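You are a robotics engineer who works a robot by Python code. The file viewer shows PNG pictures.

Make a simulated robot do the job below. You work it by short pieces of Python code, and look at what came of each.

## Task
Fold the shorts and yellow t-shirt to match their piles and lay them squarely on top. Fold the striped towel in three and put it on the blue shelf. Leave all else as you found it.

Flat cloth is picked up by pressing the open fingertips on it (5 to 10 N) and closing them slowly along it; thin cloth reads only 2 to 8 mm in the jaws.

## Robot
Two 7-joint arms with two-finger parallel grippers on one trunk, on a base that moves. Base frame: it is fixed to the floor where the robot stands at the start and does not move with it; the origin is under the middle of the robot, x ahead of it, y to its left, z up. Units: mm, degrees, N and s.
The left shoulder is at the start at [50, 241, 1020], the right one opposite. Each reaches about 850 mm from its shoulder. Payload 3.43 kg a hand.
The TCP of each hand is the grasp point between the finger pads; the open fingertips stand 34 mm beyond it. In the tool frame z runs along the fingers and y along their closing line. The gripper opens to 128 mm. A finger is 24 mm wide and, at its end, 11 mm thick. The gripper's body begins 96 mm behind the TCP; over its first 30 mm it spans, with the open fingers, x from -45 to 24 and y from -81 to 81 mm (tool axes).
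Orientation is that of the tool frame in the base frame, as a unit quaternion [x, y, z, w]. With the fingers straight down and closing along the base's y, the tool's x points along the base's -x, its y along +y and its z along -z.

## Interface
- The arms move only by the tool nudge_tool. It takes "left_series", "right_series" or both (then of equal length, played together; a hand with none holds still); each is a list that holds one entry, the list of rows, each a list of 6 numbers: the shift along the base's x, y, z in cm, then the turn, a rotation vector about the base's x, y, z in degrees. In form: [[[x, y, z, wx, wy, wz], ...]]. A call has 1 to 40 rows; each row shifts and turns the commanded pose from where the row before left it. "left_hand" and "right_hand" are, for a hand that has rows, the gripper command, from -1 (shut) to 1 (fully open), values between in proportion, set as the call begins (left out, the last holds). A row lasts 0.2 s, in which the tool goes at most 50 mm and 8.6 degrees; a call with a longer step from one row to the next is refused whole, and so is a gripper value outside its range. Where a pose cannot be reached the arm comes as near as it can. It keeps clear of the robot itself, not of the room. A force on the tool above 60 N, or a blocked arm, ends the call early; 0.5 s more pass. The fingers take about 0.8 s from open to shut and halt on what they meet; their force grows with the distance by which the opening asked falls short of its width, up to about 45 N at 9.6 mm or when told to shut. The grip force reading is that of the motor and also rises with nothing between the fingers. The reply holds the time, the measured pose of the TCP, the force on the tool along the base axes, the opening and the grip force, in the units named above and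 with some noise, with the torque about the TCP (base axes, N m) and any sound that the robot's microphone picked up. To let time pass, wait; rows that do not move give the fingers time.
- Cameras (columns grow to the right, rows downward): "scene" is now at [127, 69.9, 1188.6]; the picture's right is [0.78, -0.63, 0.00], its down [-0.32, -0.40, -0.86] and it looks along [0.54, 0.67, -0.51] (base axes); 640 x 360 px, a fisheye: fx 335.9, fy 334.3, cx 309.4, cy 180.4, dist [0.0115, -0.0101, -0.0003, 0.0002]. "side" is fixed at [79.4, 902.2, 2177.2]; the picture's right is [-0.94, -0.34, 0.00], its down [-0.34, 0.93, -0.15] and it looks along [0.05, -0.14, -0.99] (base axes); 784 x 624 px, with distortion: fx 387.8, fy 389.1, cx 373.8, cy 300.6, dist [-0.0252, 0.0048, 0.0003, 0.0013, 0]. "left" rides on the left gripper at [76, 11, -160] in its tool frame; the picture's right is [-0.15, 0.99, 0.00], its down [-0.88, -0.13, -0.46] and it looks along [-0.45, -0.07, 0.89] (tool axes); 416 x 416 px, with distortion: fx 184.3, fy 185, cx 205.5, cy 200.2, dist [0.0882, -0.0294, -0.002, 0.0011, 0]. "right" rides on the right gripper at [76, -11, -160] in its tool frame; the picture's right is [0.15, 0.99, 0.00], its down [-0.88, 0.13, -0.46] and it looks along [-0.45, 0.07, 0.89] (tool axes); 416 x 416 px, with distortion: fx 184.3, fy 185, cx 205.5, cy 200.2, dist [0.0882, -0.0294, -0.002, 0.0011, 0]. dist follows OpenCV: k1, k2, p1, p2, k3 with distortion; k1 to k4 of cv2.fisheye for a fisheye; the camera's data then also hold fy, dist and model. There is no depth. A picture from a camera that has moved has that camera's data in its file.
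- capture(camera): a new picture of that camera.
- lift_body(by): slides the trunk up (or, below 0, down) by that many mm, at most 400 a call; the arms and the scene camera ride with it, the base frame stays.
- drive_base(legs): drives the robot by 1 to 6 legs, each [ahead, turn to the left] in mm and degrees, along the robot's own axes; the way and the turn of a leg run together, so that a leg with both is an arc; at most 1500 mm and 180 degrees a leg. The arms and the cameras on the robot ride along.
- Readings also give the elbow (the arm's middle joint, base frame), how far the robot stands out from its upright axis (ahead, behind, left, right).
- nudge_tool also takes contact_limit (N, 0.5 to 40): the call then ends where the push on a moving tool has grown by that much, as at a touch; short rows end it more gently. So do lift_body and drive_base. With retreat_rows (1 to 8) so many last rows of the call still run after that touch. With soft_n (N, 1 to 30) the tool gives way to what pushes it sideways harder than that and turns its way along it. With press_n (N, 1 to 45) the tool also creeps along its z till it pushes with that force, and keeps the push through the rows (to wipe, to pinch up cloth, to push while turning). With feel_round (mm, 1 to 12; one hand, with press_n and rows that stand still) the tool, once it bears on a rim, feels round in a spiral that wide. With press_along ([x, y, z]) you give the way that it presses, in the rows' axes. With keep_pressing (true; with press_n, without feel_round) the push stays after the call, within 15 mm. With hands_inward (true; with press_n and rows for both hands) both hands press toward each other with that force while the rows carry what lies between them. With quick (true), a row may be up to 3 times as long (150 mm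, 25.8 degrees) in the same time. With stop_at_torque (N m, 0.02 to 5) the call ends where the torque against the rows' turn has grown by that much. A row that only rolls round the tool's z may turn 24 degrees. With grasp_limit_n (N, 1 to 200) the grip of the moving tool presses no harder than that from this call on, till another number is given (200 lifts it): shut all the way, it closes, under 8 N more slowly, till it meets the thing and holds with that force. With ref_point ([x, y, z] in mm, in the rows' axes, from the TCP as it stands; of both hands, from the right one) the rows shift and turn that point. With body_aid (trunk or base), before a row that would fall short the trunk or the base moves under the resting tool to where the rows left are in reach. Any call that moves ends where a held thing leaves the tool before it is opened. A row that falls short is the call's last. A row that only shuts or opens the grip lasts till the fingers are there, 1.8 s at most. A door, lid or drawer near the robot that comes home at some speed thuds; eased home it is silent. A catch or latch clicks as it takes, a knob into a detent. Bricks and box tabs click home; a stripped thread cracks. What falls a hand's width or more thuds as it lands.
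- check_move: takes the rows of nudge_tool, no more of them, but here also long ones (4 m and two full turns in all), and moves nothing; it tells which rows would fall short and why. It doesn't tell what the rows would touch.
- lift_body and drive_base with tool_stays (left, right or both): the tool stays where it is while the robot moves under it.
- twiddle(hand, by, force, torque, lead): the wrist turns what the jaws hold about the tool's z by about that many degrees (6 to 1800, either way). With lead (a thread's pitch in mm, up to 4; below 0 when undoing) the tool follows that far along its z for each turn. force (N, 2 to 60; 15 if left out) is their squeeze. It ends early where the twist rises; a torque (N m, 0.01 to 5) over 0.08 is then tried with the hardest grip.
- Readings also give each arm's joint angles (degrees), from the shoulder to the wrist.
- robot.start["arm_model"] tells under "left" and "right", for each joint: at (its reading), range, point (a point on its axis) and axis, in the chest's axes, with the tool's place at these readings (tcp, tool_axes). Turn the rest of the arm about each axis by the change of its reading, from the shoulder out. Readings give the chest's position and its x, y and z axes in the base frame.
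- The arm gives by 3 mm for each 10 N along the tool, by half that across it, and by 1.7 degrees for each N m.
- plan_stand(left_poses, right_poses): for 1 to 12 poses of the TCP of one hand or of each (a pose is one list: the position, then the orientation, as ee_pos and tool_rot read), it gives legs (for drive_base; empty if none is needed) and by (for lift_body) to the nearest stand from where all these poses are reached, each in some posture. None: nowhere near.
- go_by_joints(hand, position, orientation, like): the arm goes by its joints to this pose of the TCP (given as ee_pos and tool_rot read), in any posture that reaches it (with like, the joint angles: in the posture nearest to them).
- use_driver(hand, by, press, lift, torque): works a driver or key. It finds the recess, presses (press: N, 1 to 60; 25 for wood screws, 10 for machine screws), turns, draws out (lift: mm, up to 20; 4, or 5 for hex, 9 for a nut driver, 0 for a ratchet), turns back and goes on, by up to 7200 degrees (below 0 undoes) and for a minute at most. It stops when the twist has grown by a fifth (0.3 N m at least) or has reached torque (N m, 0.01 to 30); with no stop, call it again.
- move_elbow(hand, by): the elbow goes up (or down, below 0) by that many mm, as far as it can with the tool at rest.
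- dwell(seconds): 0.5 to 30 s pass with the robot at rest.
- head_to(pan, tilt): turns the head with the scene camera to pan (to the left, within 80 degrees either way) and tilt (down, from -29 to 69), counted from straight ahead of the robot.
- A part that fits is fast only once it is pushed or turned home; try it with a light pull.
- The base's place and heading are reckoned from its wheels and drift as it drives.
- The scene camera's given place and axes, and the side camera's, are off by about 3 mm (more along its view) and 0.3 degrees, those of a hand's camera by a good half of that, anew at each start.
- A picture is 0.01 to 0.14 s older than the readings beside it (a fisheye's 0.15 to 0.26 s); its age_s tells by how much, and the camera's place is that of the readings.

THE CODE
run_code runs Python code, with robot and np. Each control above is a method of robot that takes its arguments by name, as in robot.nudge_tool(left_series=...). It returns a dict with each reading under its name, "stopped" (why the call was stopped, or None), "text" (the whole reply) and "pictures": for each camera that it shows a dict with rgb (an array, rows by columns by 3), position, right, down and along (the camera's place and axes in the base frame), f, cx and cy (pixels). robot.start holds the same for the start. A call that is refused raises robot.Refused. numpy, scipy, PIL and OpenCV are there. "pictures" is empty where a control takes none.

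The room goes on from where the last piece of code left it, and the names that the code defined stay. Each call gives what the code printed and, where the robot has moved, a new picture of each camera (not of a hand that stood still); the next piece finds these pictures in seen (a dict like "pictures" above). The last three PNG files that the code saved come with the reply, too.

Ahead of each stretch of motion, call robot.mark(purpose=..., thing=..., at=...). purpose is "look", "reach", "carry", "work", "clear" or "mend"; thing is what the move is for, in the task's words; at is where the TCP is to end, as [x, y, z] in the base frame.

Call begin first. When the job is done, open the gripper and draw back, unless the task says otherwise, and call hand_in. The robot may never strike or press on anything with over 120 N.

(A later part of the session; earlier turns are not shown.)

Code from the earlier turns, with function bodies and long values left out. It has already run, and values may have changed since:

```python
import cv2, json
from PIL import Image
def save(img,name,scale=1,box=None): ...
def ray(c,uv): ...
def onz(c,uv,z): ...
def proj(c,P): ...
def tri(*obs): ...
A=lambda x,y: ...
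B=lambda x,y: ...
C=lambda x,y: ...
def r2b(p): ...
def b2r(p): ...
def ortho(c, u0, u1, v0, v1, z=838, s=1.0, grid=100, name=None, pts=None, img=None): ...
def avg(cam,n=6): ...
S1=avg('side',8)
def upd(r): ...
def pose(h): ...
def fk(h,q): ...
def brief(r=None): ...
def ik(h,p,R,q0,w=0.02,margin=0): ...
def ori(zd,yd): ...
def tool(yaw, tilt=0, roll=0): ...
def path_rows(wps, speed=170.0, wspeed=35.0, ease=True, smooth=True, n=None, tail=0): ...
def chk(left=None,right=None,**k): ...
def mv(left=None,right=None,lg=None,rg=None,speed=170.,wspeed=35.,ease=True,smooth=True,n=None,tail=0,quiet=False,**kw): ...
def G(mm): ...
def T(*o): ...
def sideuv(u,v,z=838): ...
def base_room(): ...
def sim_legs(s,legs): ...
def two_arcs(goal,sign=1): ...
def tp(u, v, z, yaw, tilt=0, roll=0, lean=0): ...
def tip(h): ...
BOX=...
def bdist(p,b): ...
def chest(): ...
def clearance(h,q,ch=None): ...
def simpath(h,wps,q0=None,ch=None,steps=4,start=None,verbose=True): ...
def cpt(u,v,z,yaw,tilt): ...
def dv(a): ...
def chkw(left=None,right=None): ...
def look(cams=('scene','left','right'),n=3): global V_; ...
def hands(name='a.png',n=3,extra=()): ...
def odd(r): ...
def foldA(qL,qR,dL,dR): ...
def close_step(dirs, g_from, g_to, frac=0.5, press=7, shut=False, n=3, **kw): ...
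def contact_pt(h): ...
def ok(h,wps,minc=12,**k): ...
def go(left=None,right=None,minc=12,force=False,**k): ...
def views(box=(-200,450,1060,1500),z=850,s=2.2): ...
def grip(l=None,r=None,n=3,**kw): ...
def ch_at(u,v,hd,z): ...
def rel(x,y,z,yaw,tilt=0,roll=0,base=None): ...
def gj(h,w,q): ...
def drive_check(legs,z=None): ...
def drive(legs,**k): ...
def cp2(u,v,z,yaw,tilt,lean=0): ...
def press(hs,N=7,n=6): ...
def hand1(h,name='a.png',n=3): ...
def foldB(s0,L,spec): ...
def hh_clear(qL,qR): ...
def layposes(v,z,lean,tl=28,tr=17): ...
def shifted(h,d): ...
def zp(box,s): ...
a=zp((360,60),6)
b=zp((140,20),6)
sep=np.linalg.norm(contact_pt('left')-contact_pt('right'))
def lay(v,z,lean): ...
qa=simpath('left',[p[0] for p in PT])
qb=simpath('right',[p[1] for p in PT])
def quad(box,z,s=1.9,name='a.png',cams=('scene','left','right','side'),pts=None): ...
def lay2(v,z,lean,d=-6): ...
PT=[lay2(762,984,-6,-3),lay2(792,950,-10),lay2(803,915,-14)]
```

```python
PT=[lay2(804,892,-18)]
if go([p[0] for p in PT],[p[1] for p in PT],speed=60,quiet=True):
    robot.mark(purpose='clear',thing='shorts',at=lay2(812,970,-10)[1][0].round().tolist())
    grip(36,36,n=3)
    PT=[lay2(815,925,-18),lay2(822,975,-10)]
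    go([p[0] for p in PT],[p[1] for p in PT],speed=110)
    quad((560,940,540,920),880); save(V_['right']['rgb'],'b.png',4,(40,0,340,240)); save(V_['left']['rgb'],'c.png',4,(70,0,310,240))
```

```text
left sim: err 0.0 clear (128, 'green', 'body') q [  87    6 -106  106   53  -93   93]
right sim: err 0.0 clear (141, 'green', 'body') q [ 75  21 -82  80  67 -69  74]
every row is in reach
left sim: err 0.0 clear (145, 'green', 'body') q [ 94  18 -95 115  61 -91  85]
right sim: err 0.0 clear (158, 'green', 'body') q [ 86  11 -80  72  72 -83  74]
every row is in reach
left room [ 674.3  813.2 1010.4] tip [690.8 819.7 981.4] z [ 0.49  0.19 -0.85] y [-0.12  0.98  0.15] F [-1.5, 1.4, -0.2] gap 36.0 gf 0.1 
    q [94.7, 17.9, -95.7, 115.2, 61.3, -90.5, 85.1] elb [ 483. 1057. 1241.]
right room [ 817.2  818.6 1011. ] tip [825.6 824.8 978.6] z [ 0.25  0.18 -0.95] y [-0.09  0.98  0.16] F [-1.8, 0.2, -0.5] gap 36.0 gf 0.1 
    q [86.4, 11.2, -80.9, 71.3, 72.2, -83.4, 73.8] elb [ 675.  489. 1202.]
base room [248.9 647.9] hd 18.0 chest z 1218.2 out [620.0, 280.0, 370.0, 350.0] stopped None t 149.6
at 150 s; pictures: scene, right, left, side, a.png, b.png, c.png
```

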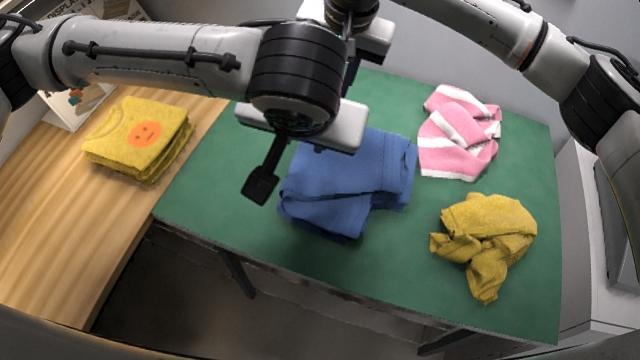

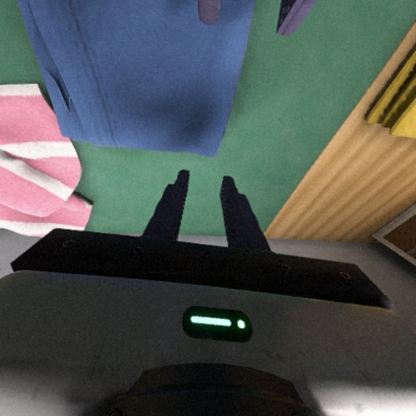

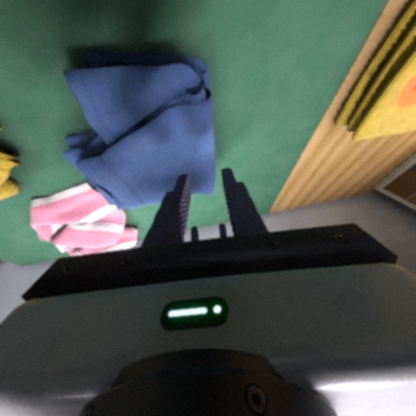

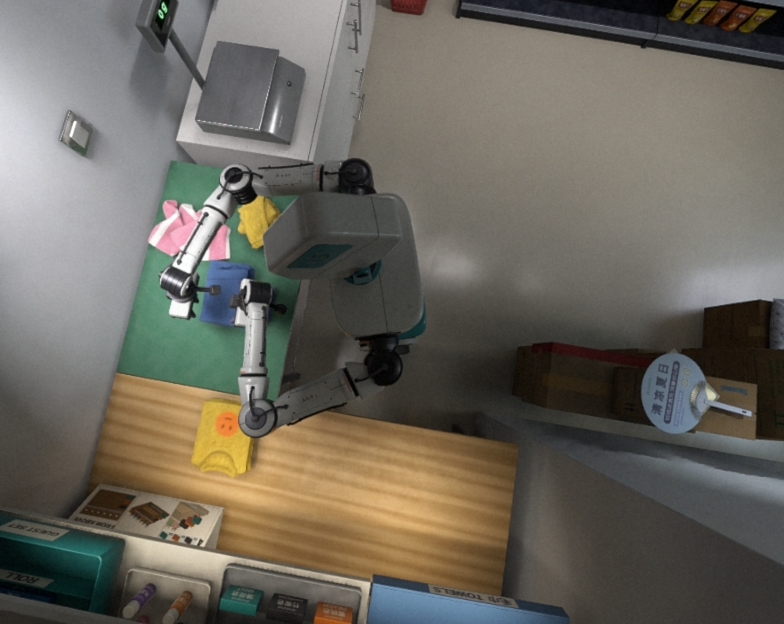

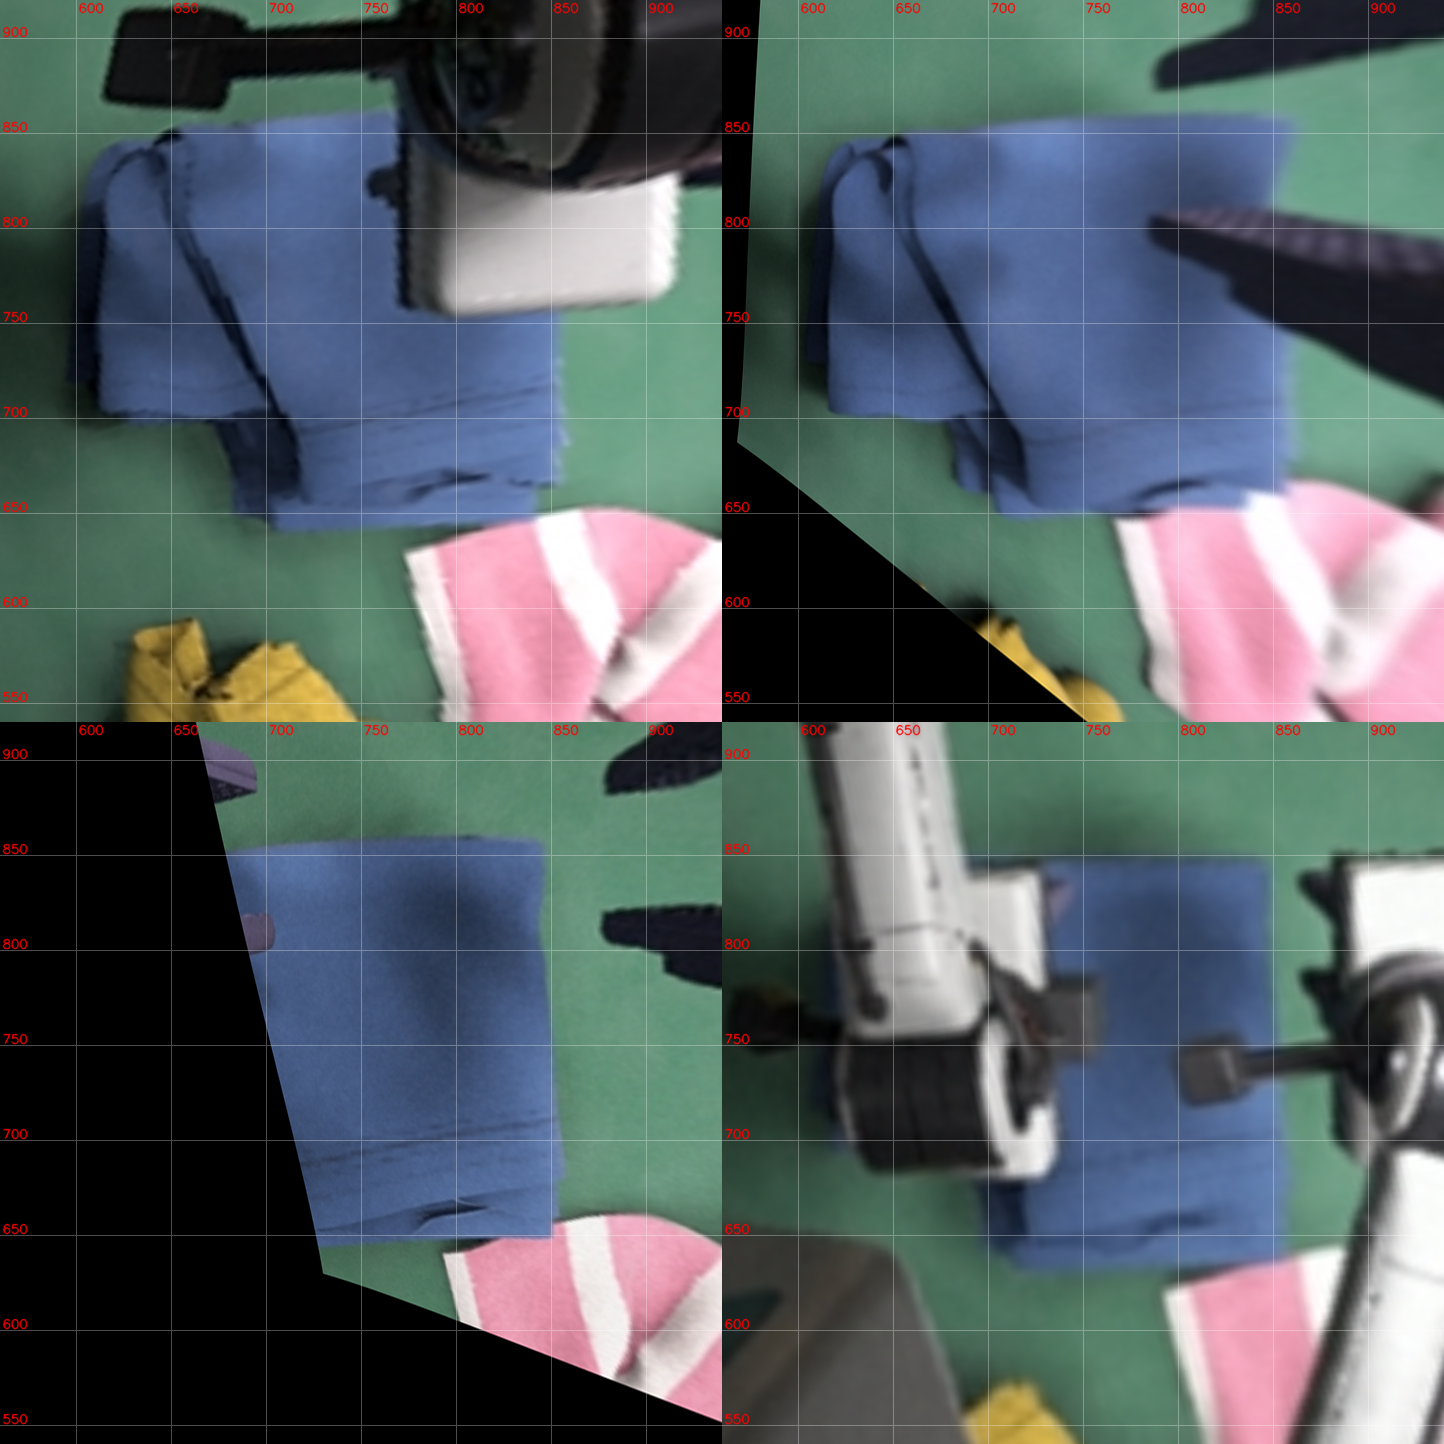

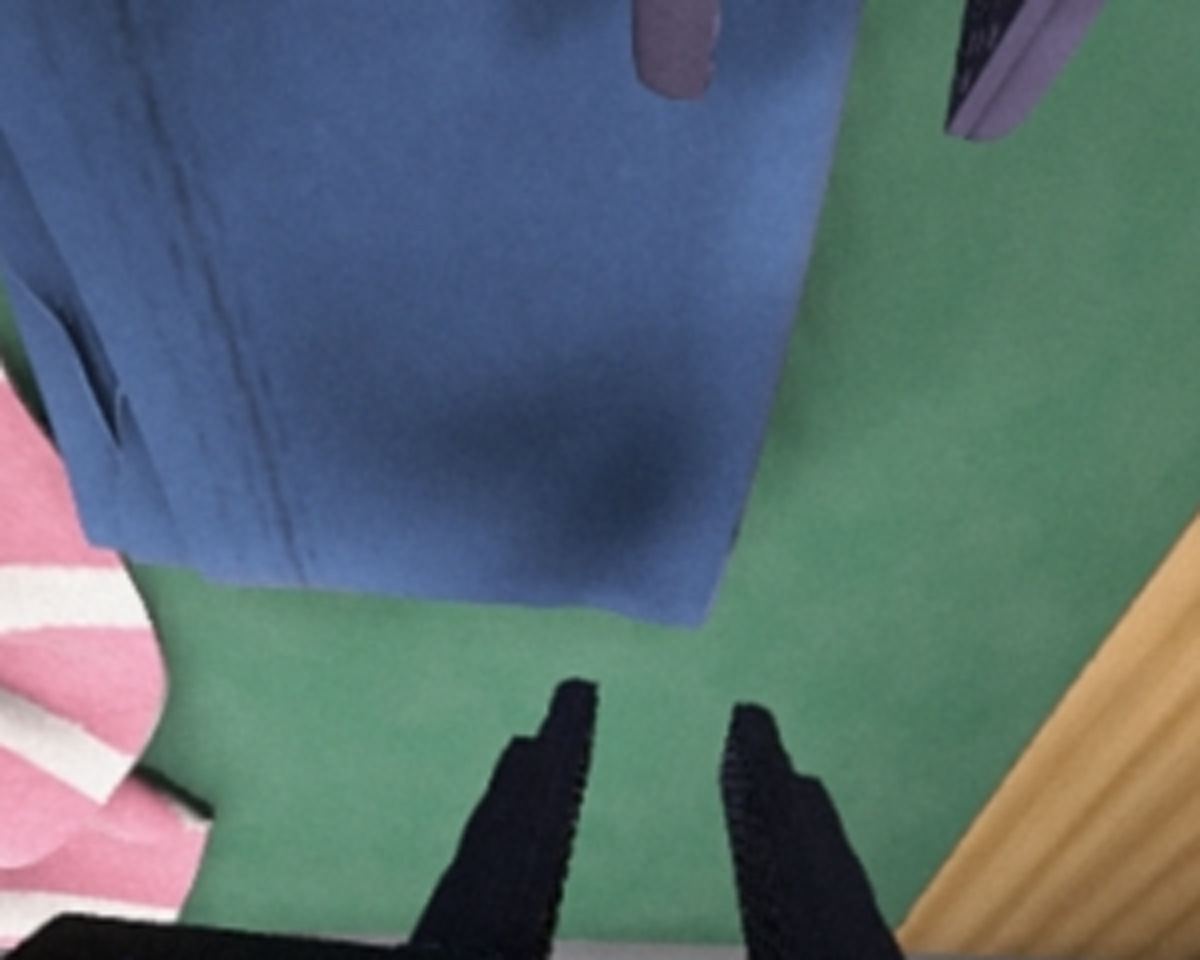

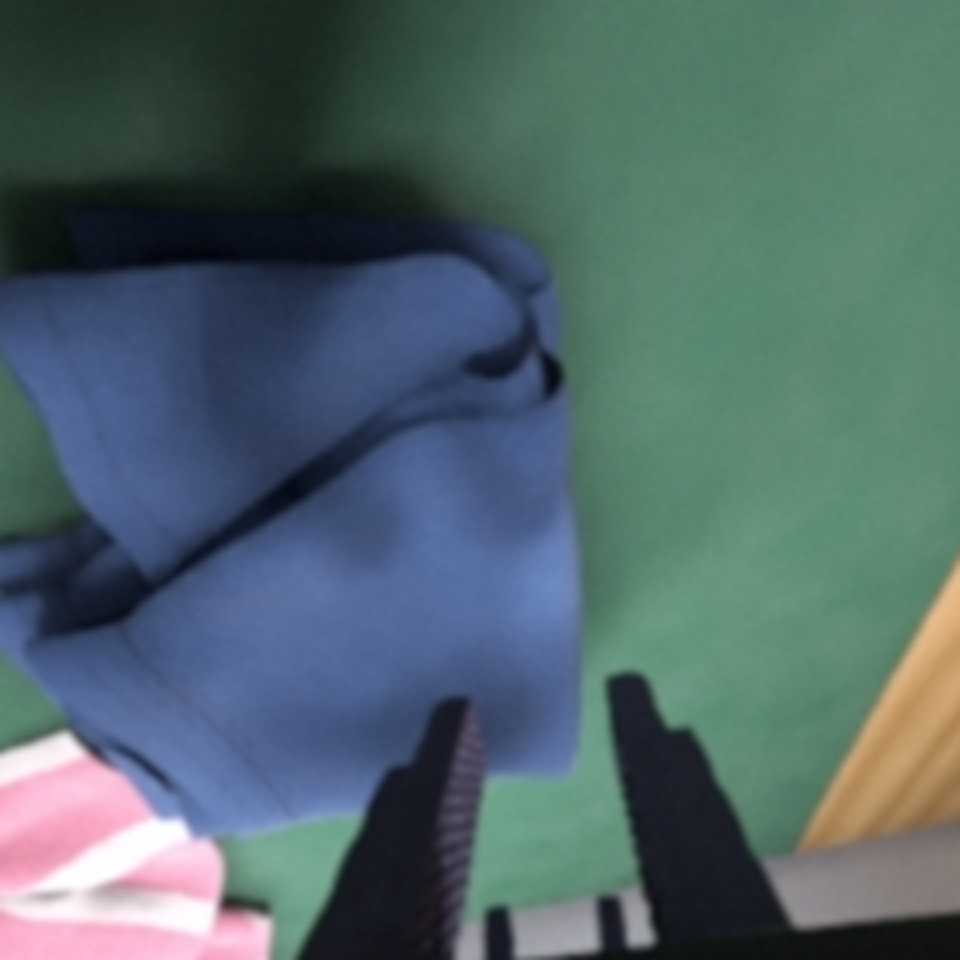

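```python
Lw=[tp(680,900,1020,5,24),tp(620,960,1050,10,18)]
Rw=[tp(830,700,1030,2,12),tp(800,470,1030,0,4)]
robot.mark(purpose='reach',thing='yellow t-shirt',at=Rw[-1][0].round().tolist())
if go(Lw,Rw,speed=190,lg=G(60),rg=G(60)):
    look(('scene','right','left','side'),6)
    ims=[ortho(V_[c],560,940,560,920,z=880,s=1.9,grid=50) for c in ('scene','side')]
    Image.fromarray(np.hstack(ims)).save('a.png')
    save(V_['right']['rgb'],'b.png',5,(70,0,340,230)); save(V_['scene']['rgb'],'c.png',8,(410,175,560,320))
```

```text
left sim: err 0.0 clear (128, 'shelf', 'elbow') q [100  51 -84 121  87 -90  62]
right sim: err 0.0 clear (163, 'scale', 'elbow') q [  90   61  -75  100   89 -102   57]
every row is in reach
left room [ 609.6  957.9 1082. ] tip [ 620.   959.8 1049.7] z [ 0.3   0.06 -0.95] y [-0.17  0.99  0.  ] F [1.1, 0.8, -0.2] gap 59.8 gf 0.1 
    q [100.6, 50.9, -84.3, 121.4, 87.0, -90.1, 62.3] elb [ 347. 1172. 1259.]
right room [ 797.1  469.5 1062.8] tip [ 799.5  469.5 1028.9] z [ 0.07 -0.   -1.  ] y [ 0.  1. -0.] F [-1.2, -0.8, 2.4] gap 60.1 gf 0.0 
    q [89.5, 61.2, -74.7, 100.7, 89.0, -102.5, 57.2] elb [ 609.  235. 1222.]
base room [248.9 647.9] hd 18.0 chest z 1218.0 out [510.0, 280.0, 530.0, 570.0] stopped None t 152.4
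at 152 s; pictures: scene, right, left, side, a.png, b.png, c.png
```

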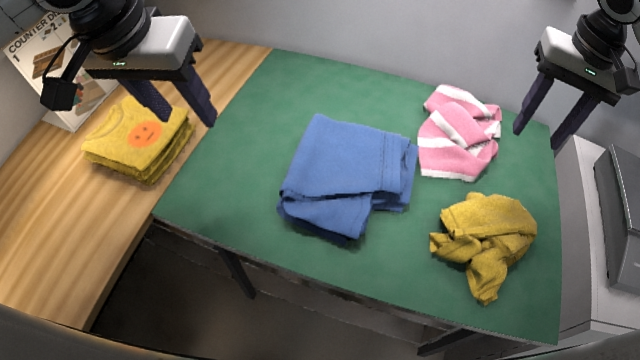

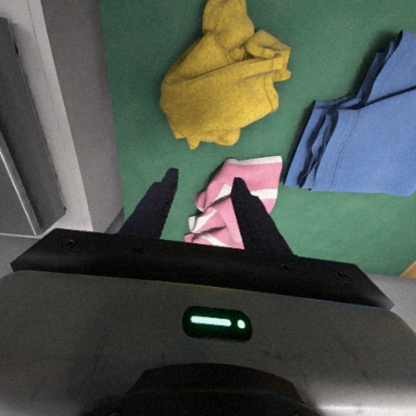

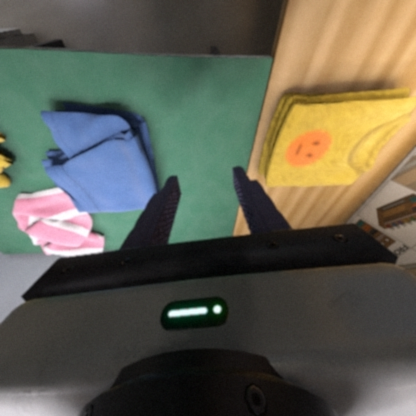

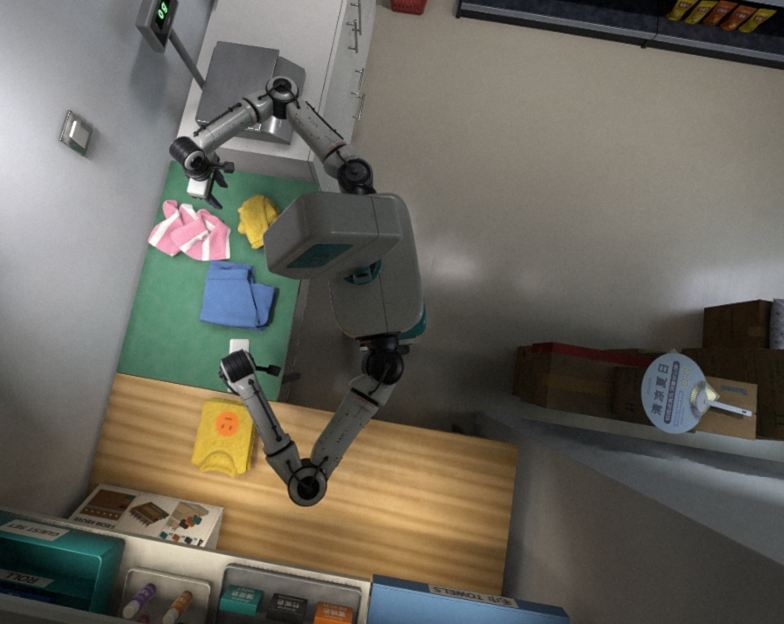

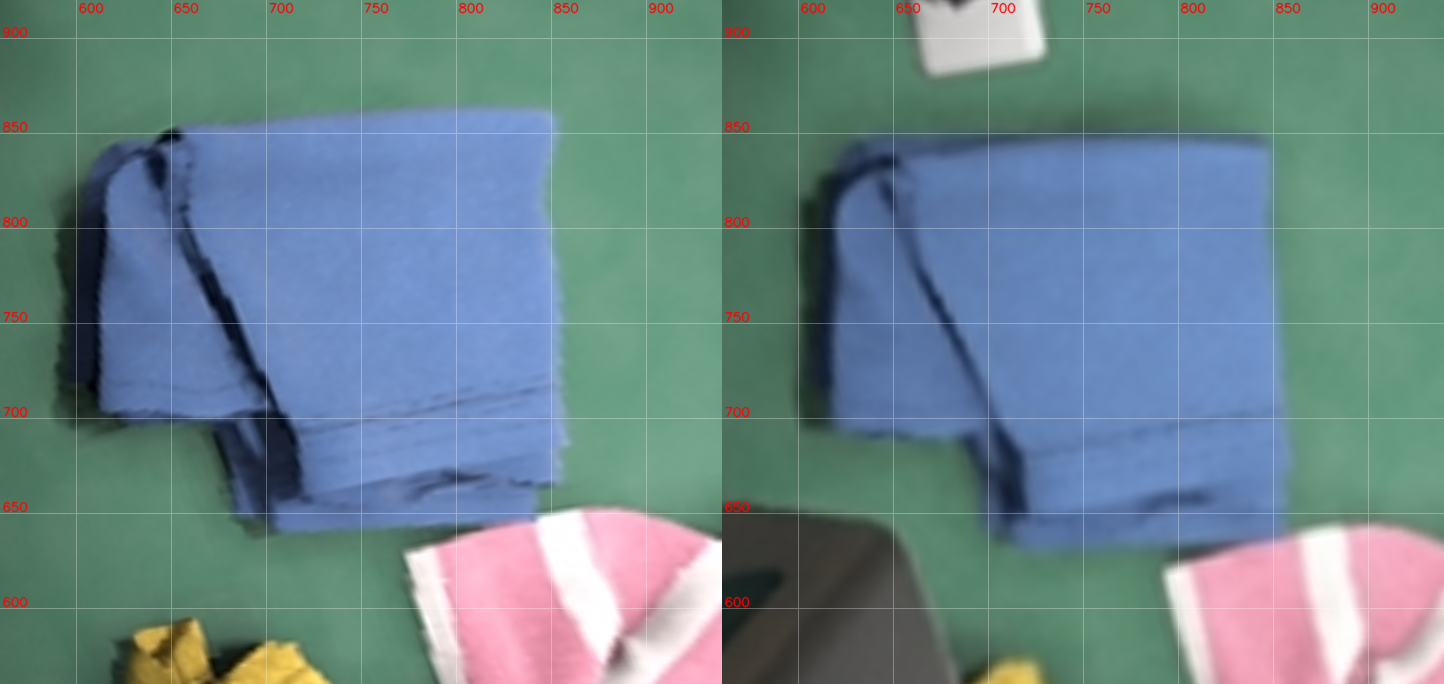

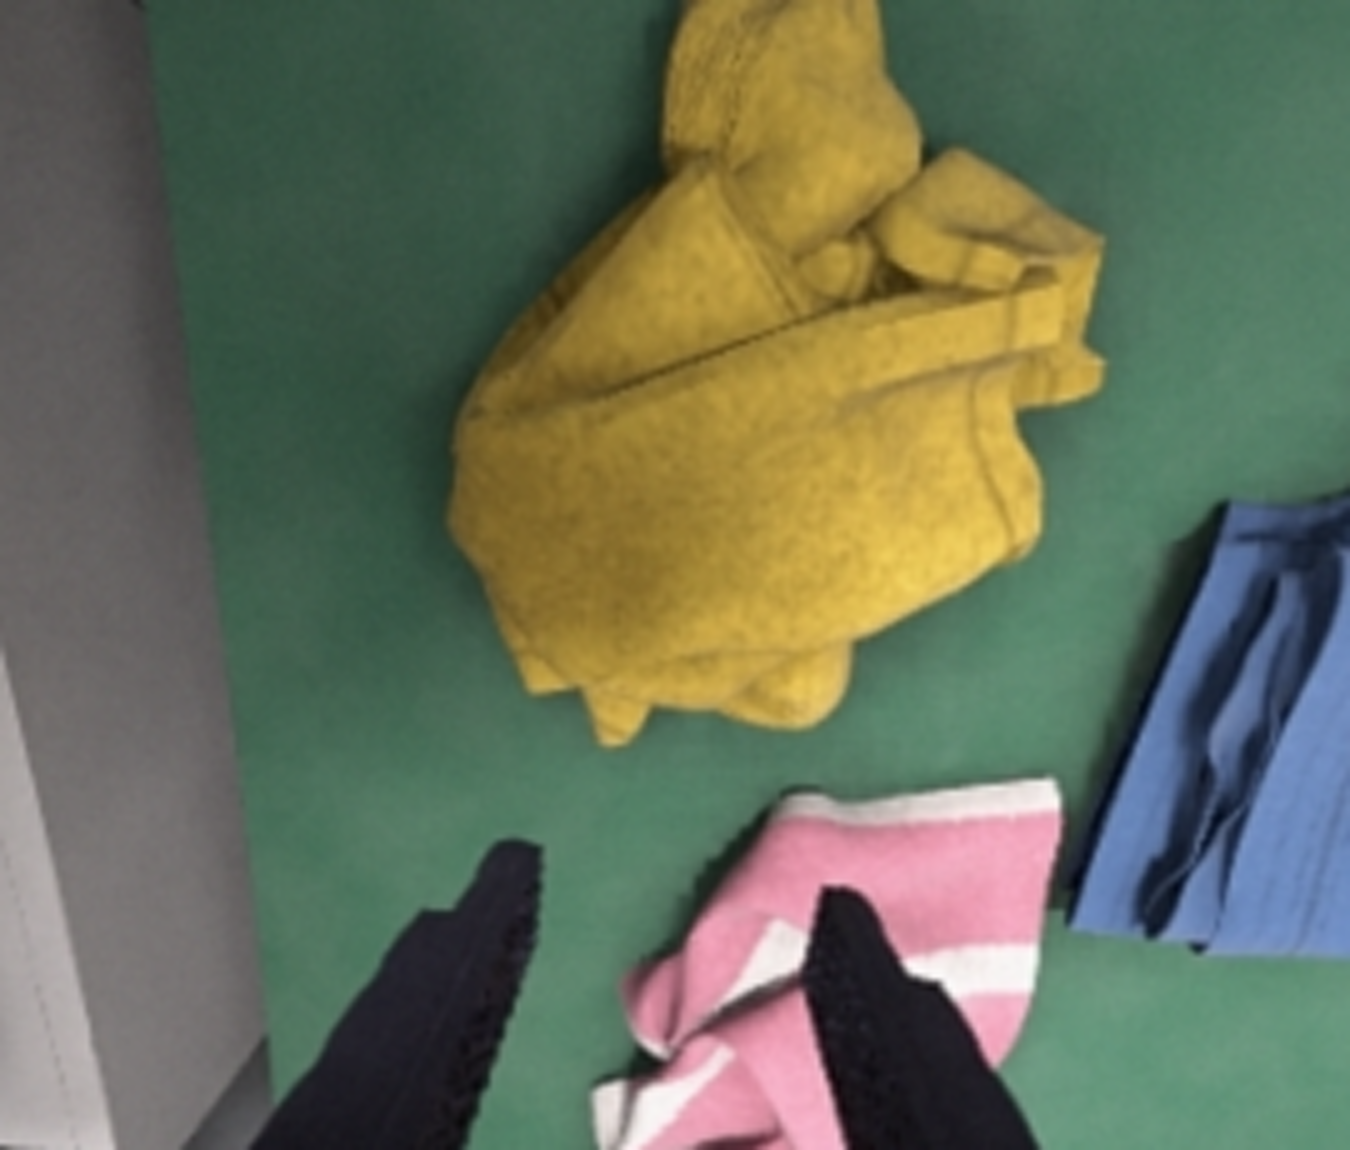

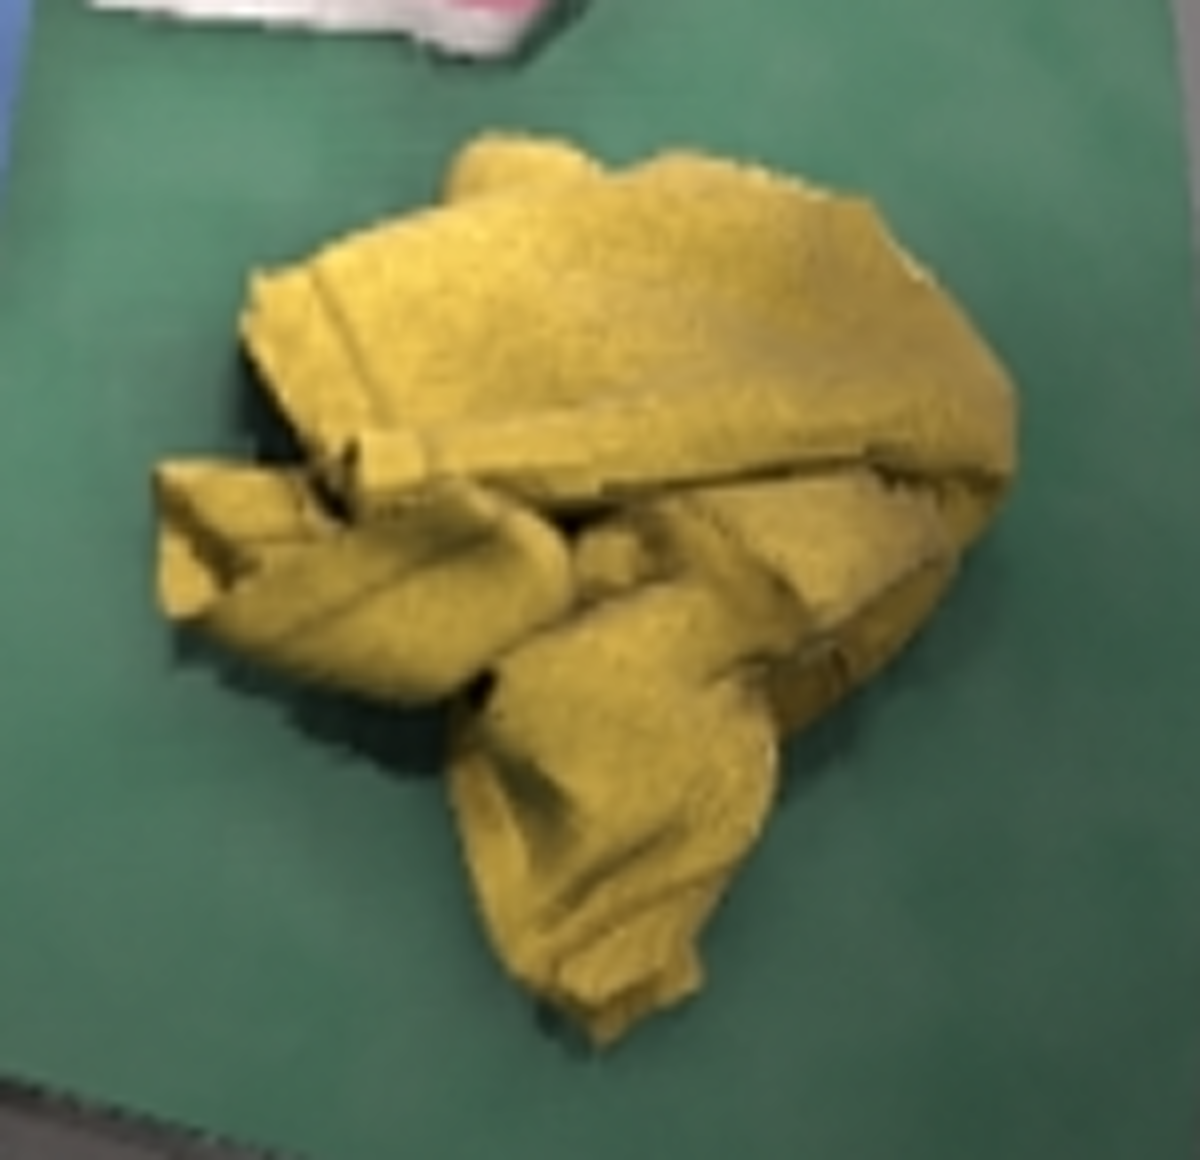

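```python
ims=[ortho(c,540,860,330,620,z=860,s=2.4,grid=50) for c in (V_['scene'],S1)]
Image.fromarray(np.hstack(ims)).save('a.png')
ims=[ortho(c,550,830,1060,1350,z=895,s=1.8,grid=50) for c in (V_['scene'],V_['left'],S1)]
Image.fromarray(np.hstack(ims)).save('b.png')
a=cv2.resize(V_['scene']['rgb'][85:195,70:205],None,fx=6,fy=6,interpolation=cv2.INTER_CUBIC); b=cv2.resize(V_['left']['rgb'][80:190,250:416],None,fx=6,fy=6,interpolation=cv2.INTER_CUBIC)
Image.fromarray(np.hstack([a,b])).save('c.png')
```

```text
at 152 s; pictures: a.png, b.png, c.png
```

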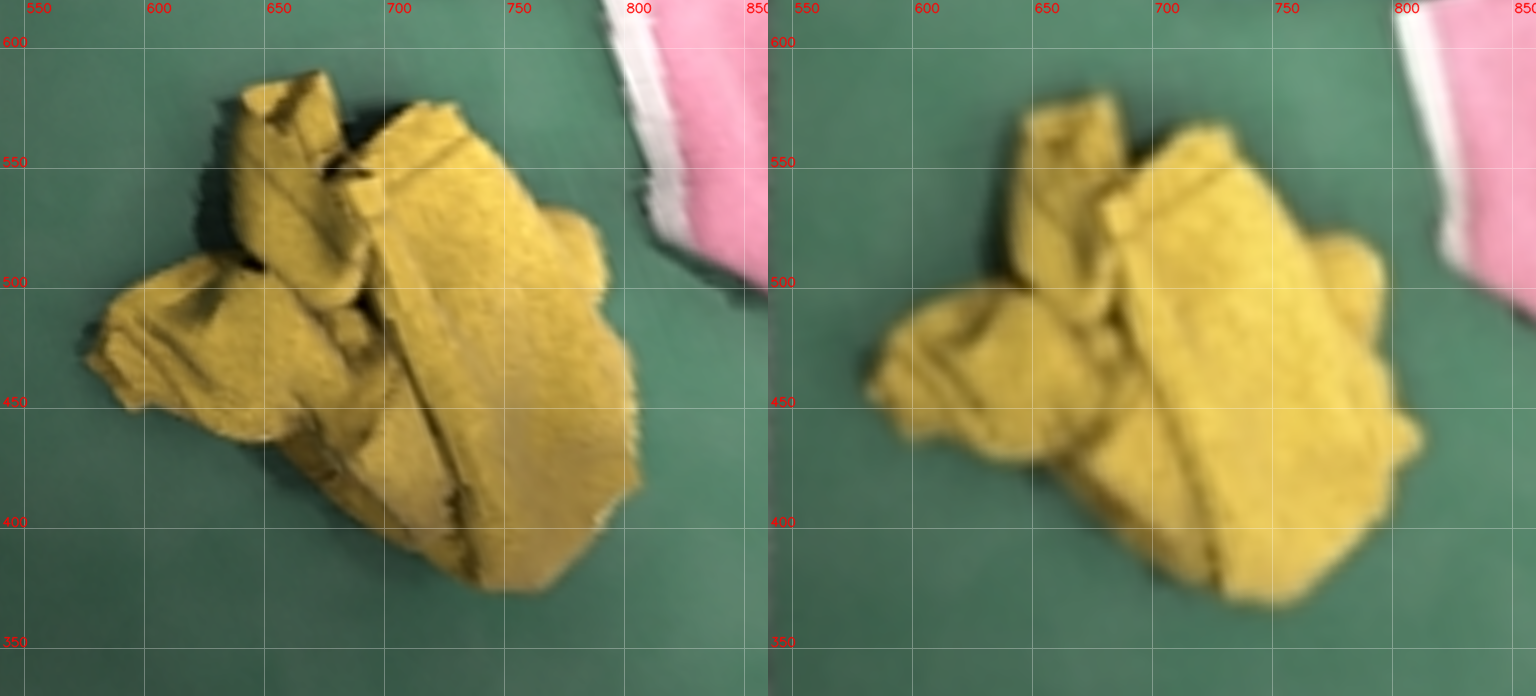

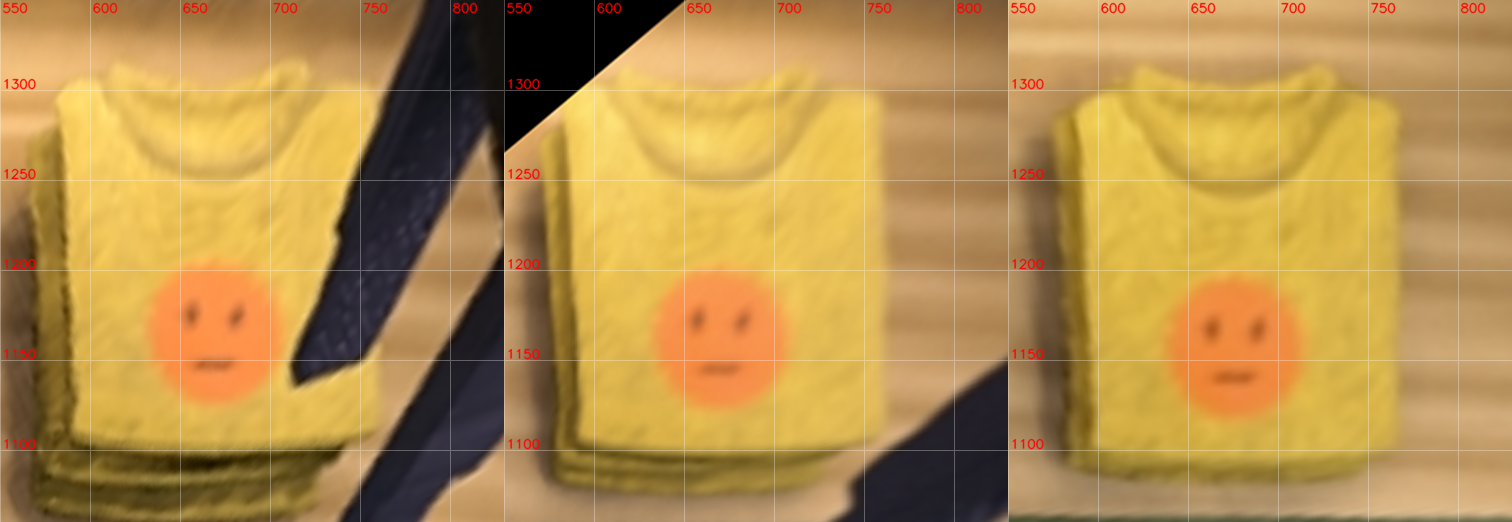

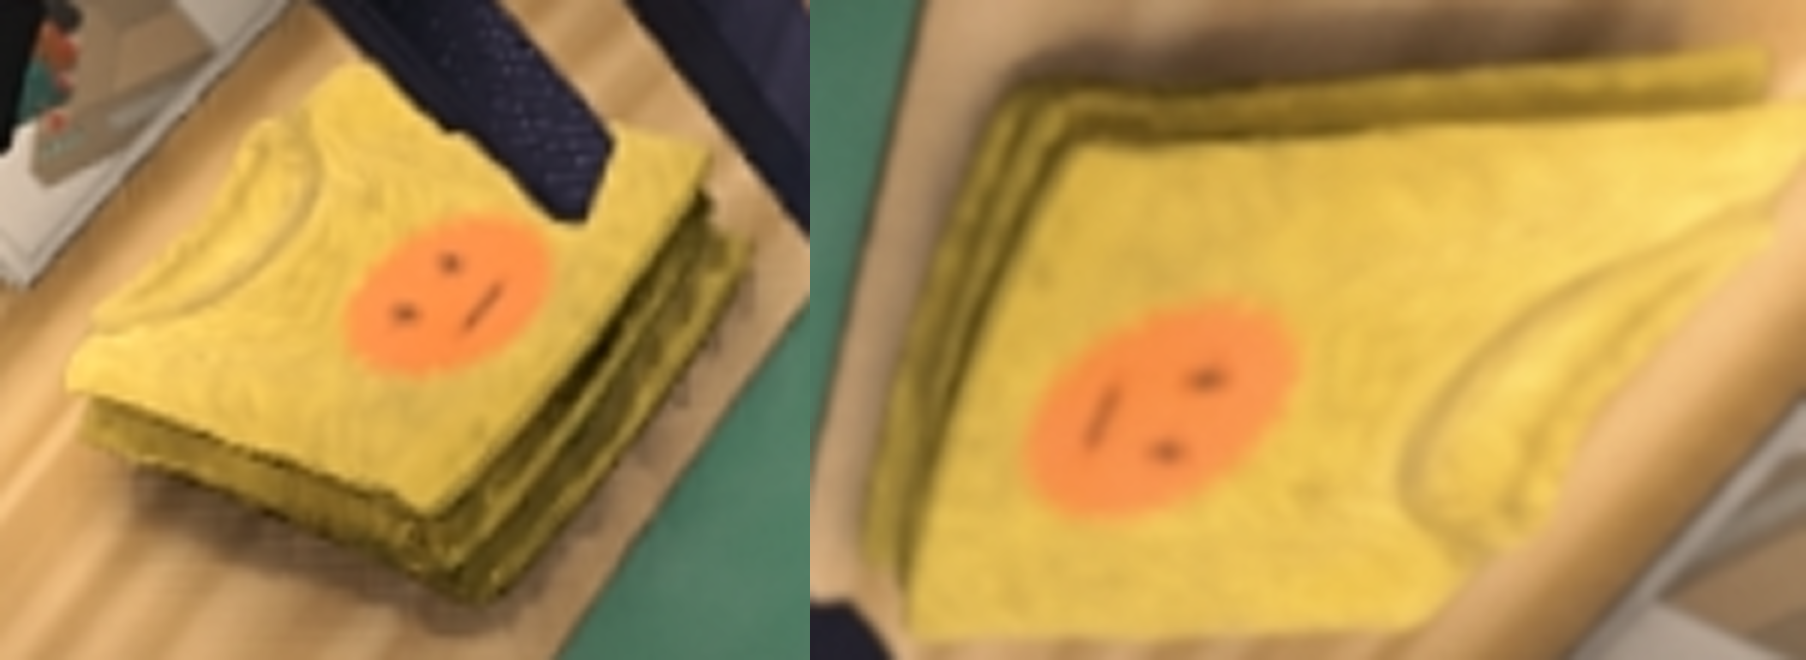

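```python
import inspect
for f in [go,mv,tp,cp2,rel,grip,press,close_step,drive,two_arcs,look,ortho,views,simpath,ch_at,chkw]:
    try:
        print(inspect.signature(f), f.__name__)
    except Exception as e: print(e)
print(base_room(), chest())
brief()
look(['scene','side','right','left'],4)
save(V_['scene']['rgb'],'a.png',2)
save(V_['side']['rgb'],'b.png',1.5)
save(V_['right']['rgb'],'c.png',2)
```

```text
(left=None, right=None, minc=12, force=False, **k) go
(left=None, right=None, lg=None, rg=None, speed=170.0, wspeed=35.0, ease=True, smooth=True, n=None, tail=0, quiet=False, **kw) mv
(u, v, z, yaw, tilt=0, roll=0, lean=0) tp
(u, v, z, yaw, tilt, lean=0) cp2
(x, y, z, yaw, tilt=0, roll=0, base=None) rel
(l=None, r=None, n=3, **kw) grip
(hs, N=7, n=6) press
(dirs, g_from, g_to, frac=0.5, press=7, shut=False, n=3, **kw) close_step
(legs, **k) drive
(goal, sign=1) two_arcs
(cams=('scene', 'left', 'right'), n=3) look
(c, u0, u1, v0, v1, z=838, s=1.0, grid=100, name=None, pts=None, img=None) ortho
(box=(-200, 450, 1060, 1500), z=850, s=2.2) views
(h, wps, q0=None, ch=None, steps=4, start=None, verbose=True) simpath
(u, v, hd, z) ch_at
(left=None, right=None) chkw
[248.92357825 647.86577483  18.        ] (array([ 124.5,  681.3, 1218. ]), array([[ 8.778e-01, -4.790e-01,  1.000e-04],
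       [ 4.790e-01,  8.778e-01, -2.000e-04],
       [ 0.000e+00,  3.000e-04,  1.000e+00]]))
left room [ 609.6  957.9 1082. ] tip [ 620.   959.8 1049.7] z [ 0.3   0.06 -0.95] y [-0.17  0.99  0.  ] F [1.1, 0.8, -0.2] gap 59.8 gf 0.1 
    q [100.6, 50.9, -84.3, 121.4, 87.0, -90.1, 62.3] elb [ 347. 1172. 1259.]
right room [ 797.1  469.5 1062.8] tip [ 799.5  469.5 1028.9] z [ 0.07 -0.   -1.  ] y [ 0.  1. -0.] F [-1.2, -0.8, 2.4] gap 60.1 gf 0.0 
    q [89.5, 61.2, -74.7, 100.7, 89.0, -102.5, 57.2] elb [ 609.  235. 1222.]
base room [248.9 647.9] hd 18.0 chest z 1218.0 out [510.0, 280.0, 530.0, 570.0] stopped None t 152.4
at 152 s; pictures: a.png, b.png, c.png
```

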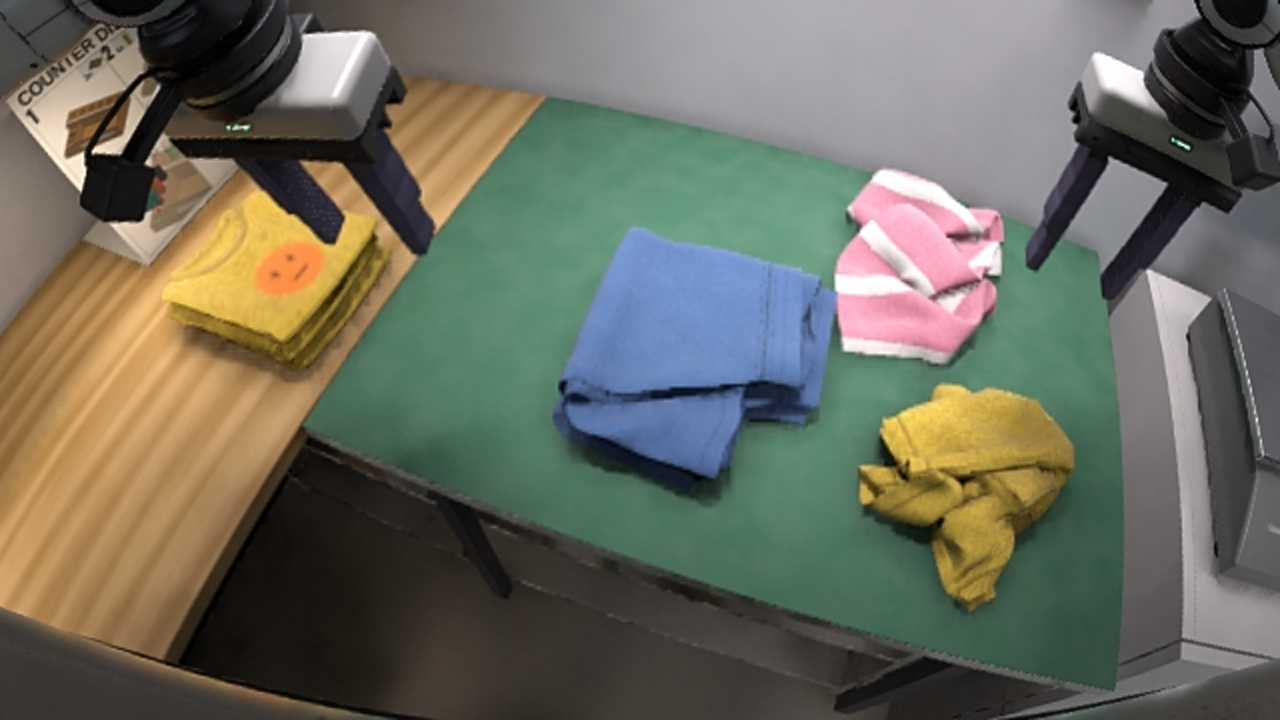

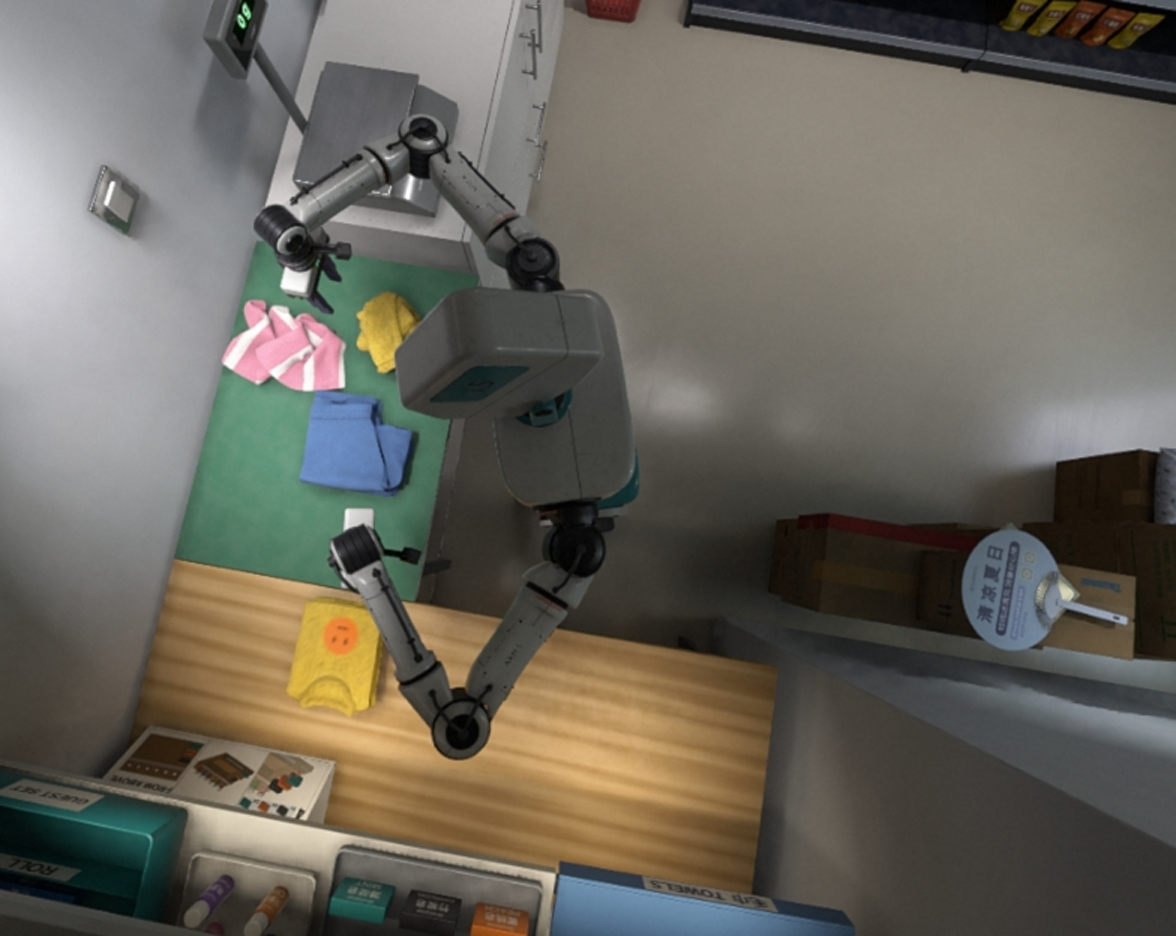

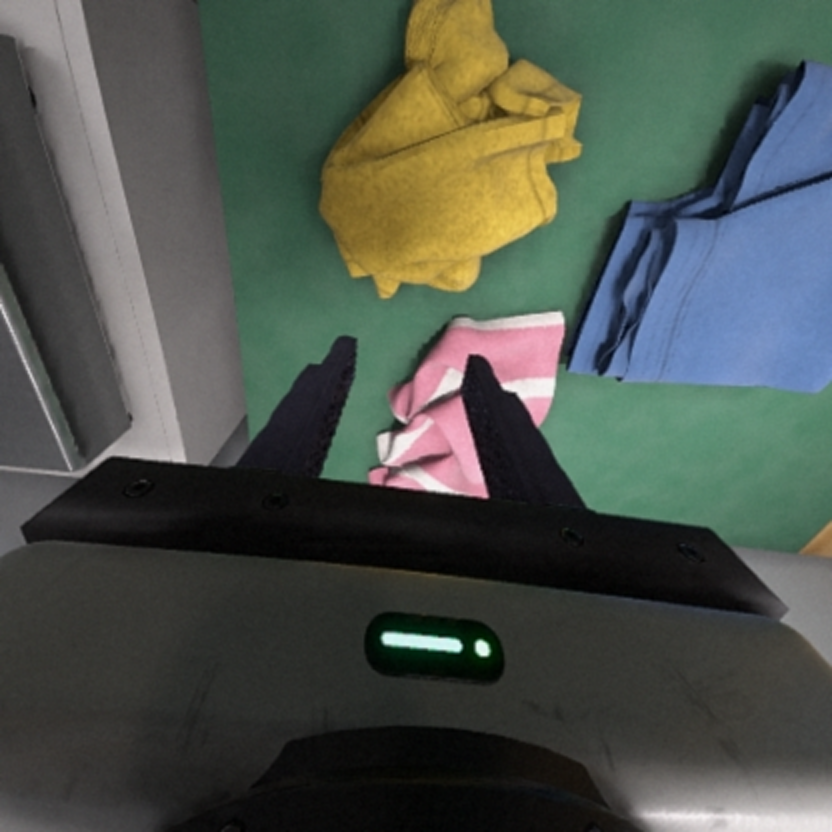

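```python
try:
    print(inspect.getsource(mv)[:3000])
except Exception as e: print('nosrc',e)
print(BOX)
look(['scene','right'],8)
save(V_['scene']['rgb'],'a.png',7,(415,180,555,315))
save(V_['right']['rgb'],'b.png',6,(145,0,305,160))
o=ortho(V_['scene'],540,860,330,650,z=860,s=3,grid=50,name='c.png')
```

```text
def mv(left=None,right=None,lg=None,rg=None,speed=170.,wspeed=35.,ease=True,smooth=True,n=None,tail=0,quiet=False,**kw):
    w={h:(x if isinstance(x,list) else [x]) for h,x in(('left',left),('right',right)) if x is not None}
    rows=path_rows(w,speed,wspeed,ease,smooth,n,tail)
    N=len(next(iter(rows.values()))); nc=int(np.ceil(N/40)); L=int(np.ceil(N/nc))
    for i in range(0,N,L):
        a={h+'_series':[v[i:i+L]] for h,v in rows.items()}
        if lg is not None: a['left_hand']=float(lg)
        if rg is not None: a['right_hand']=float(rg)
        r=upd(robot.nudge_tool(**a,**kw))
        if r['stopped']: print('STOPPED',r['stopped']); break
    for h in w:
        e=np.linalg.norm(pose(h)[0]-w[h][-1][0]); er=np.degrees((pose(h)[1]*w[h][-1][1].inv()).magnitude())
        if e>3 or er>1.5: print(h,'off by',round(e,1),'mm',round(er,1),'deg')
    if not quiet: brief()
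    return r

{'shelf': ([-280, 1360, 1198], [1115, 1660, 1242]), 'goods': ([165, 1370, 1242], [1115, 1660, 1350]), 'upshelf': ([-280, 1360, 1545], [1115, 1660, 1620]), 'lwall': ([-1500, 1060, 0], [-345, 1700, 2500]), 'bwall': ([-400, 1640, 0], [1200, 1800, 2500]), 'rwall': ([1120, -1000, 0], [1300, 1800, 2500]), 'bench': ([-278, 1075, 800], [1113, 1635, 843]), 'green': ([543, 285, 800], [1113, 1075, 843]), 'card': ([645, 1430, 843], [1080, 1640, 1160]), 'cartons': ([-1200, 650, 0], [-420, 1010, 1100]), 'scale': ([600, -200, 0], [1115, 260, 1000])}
at 152 s; pictures: a.png, b.png, c.png
```

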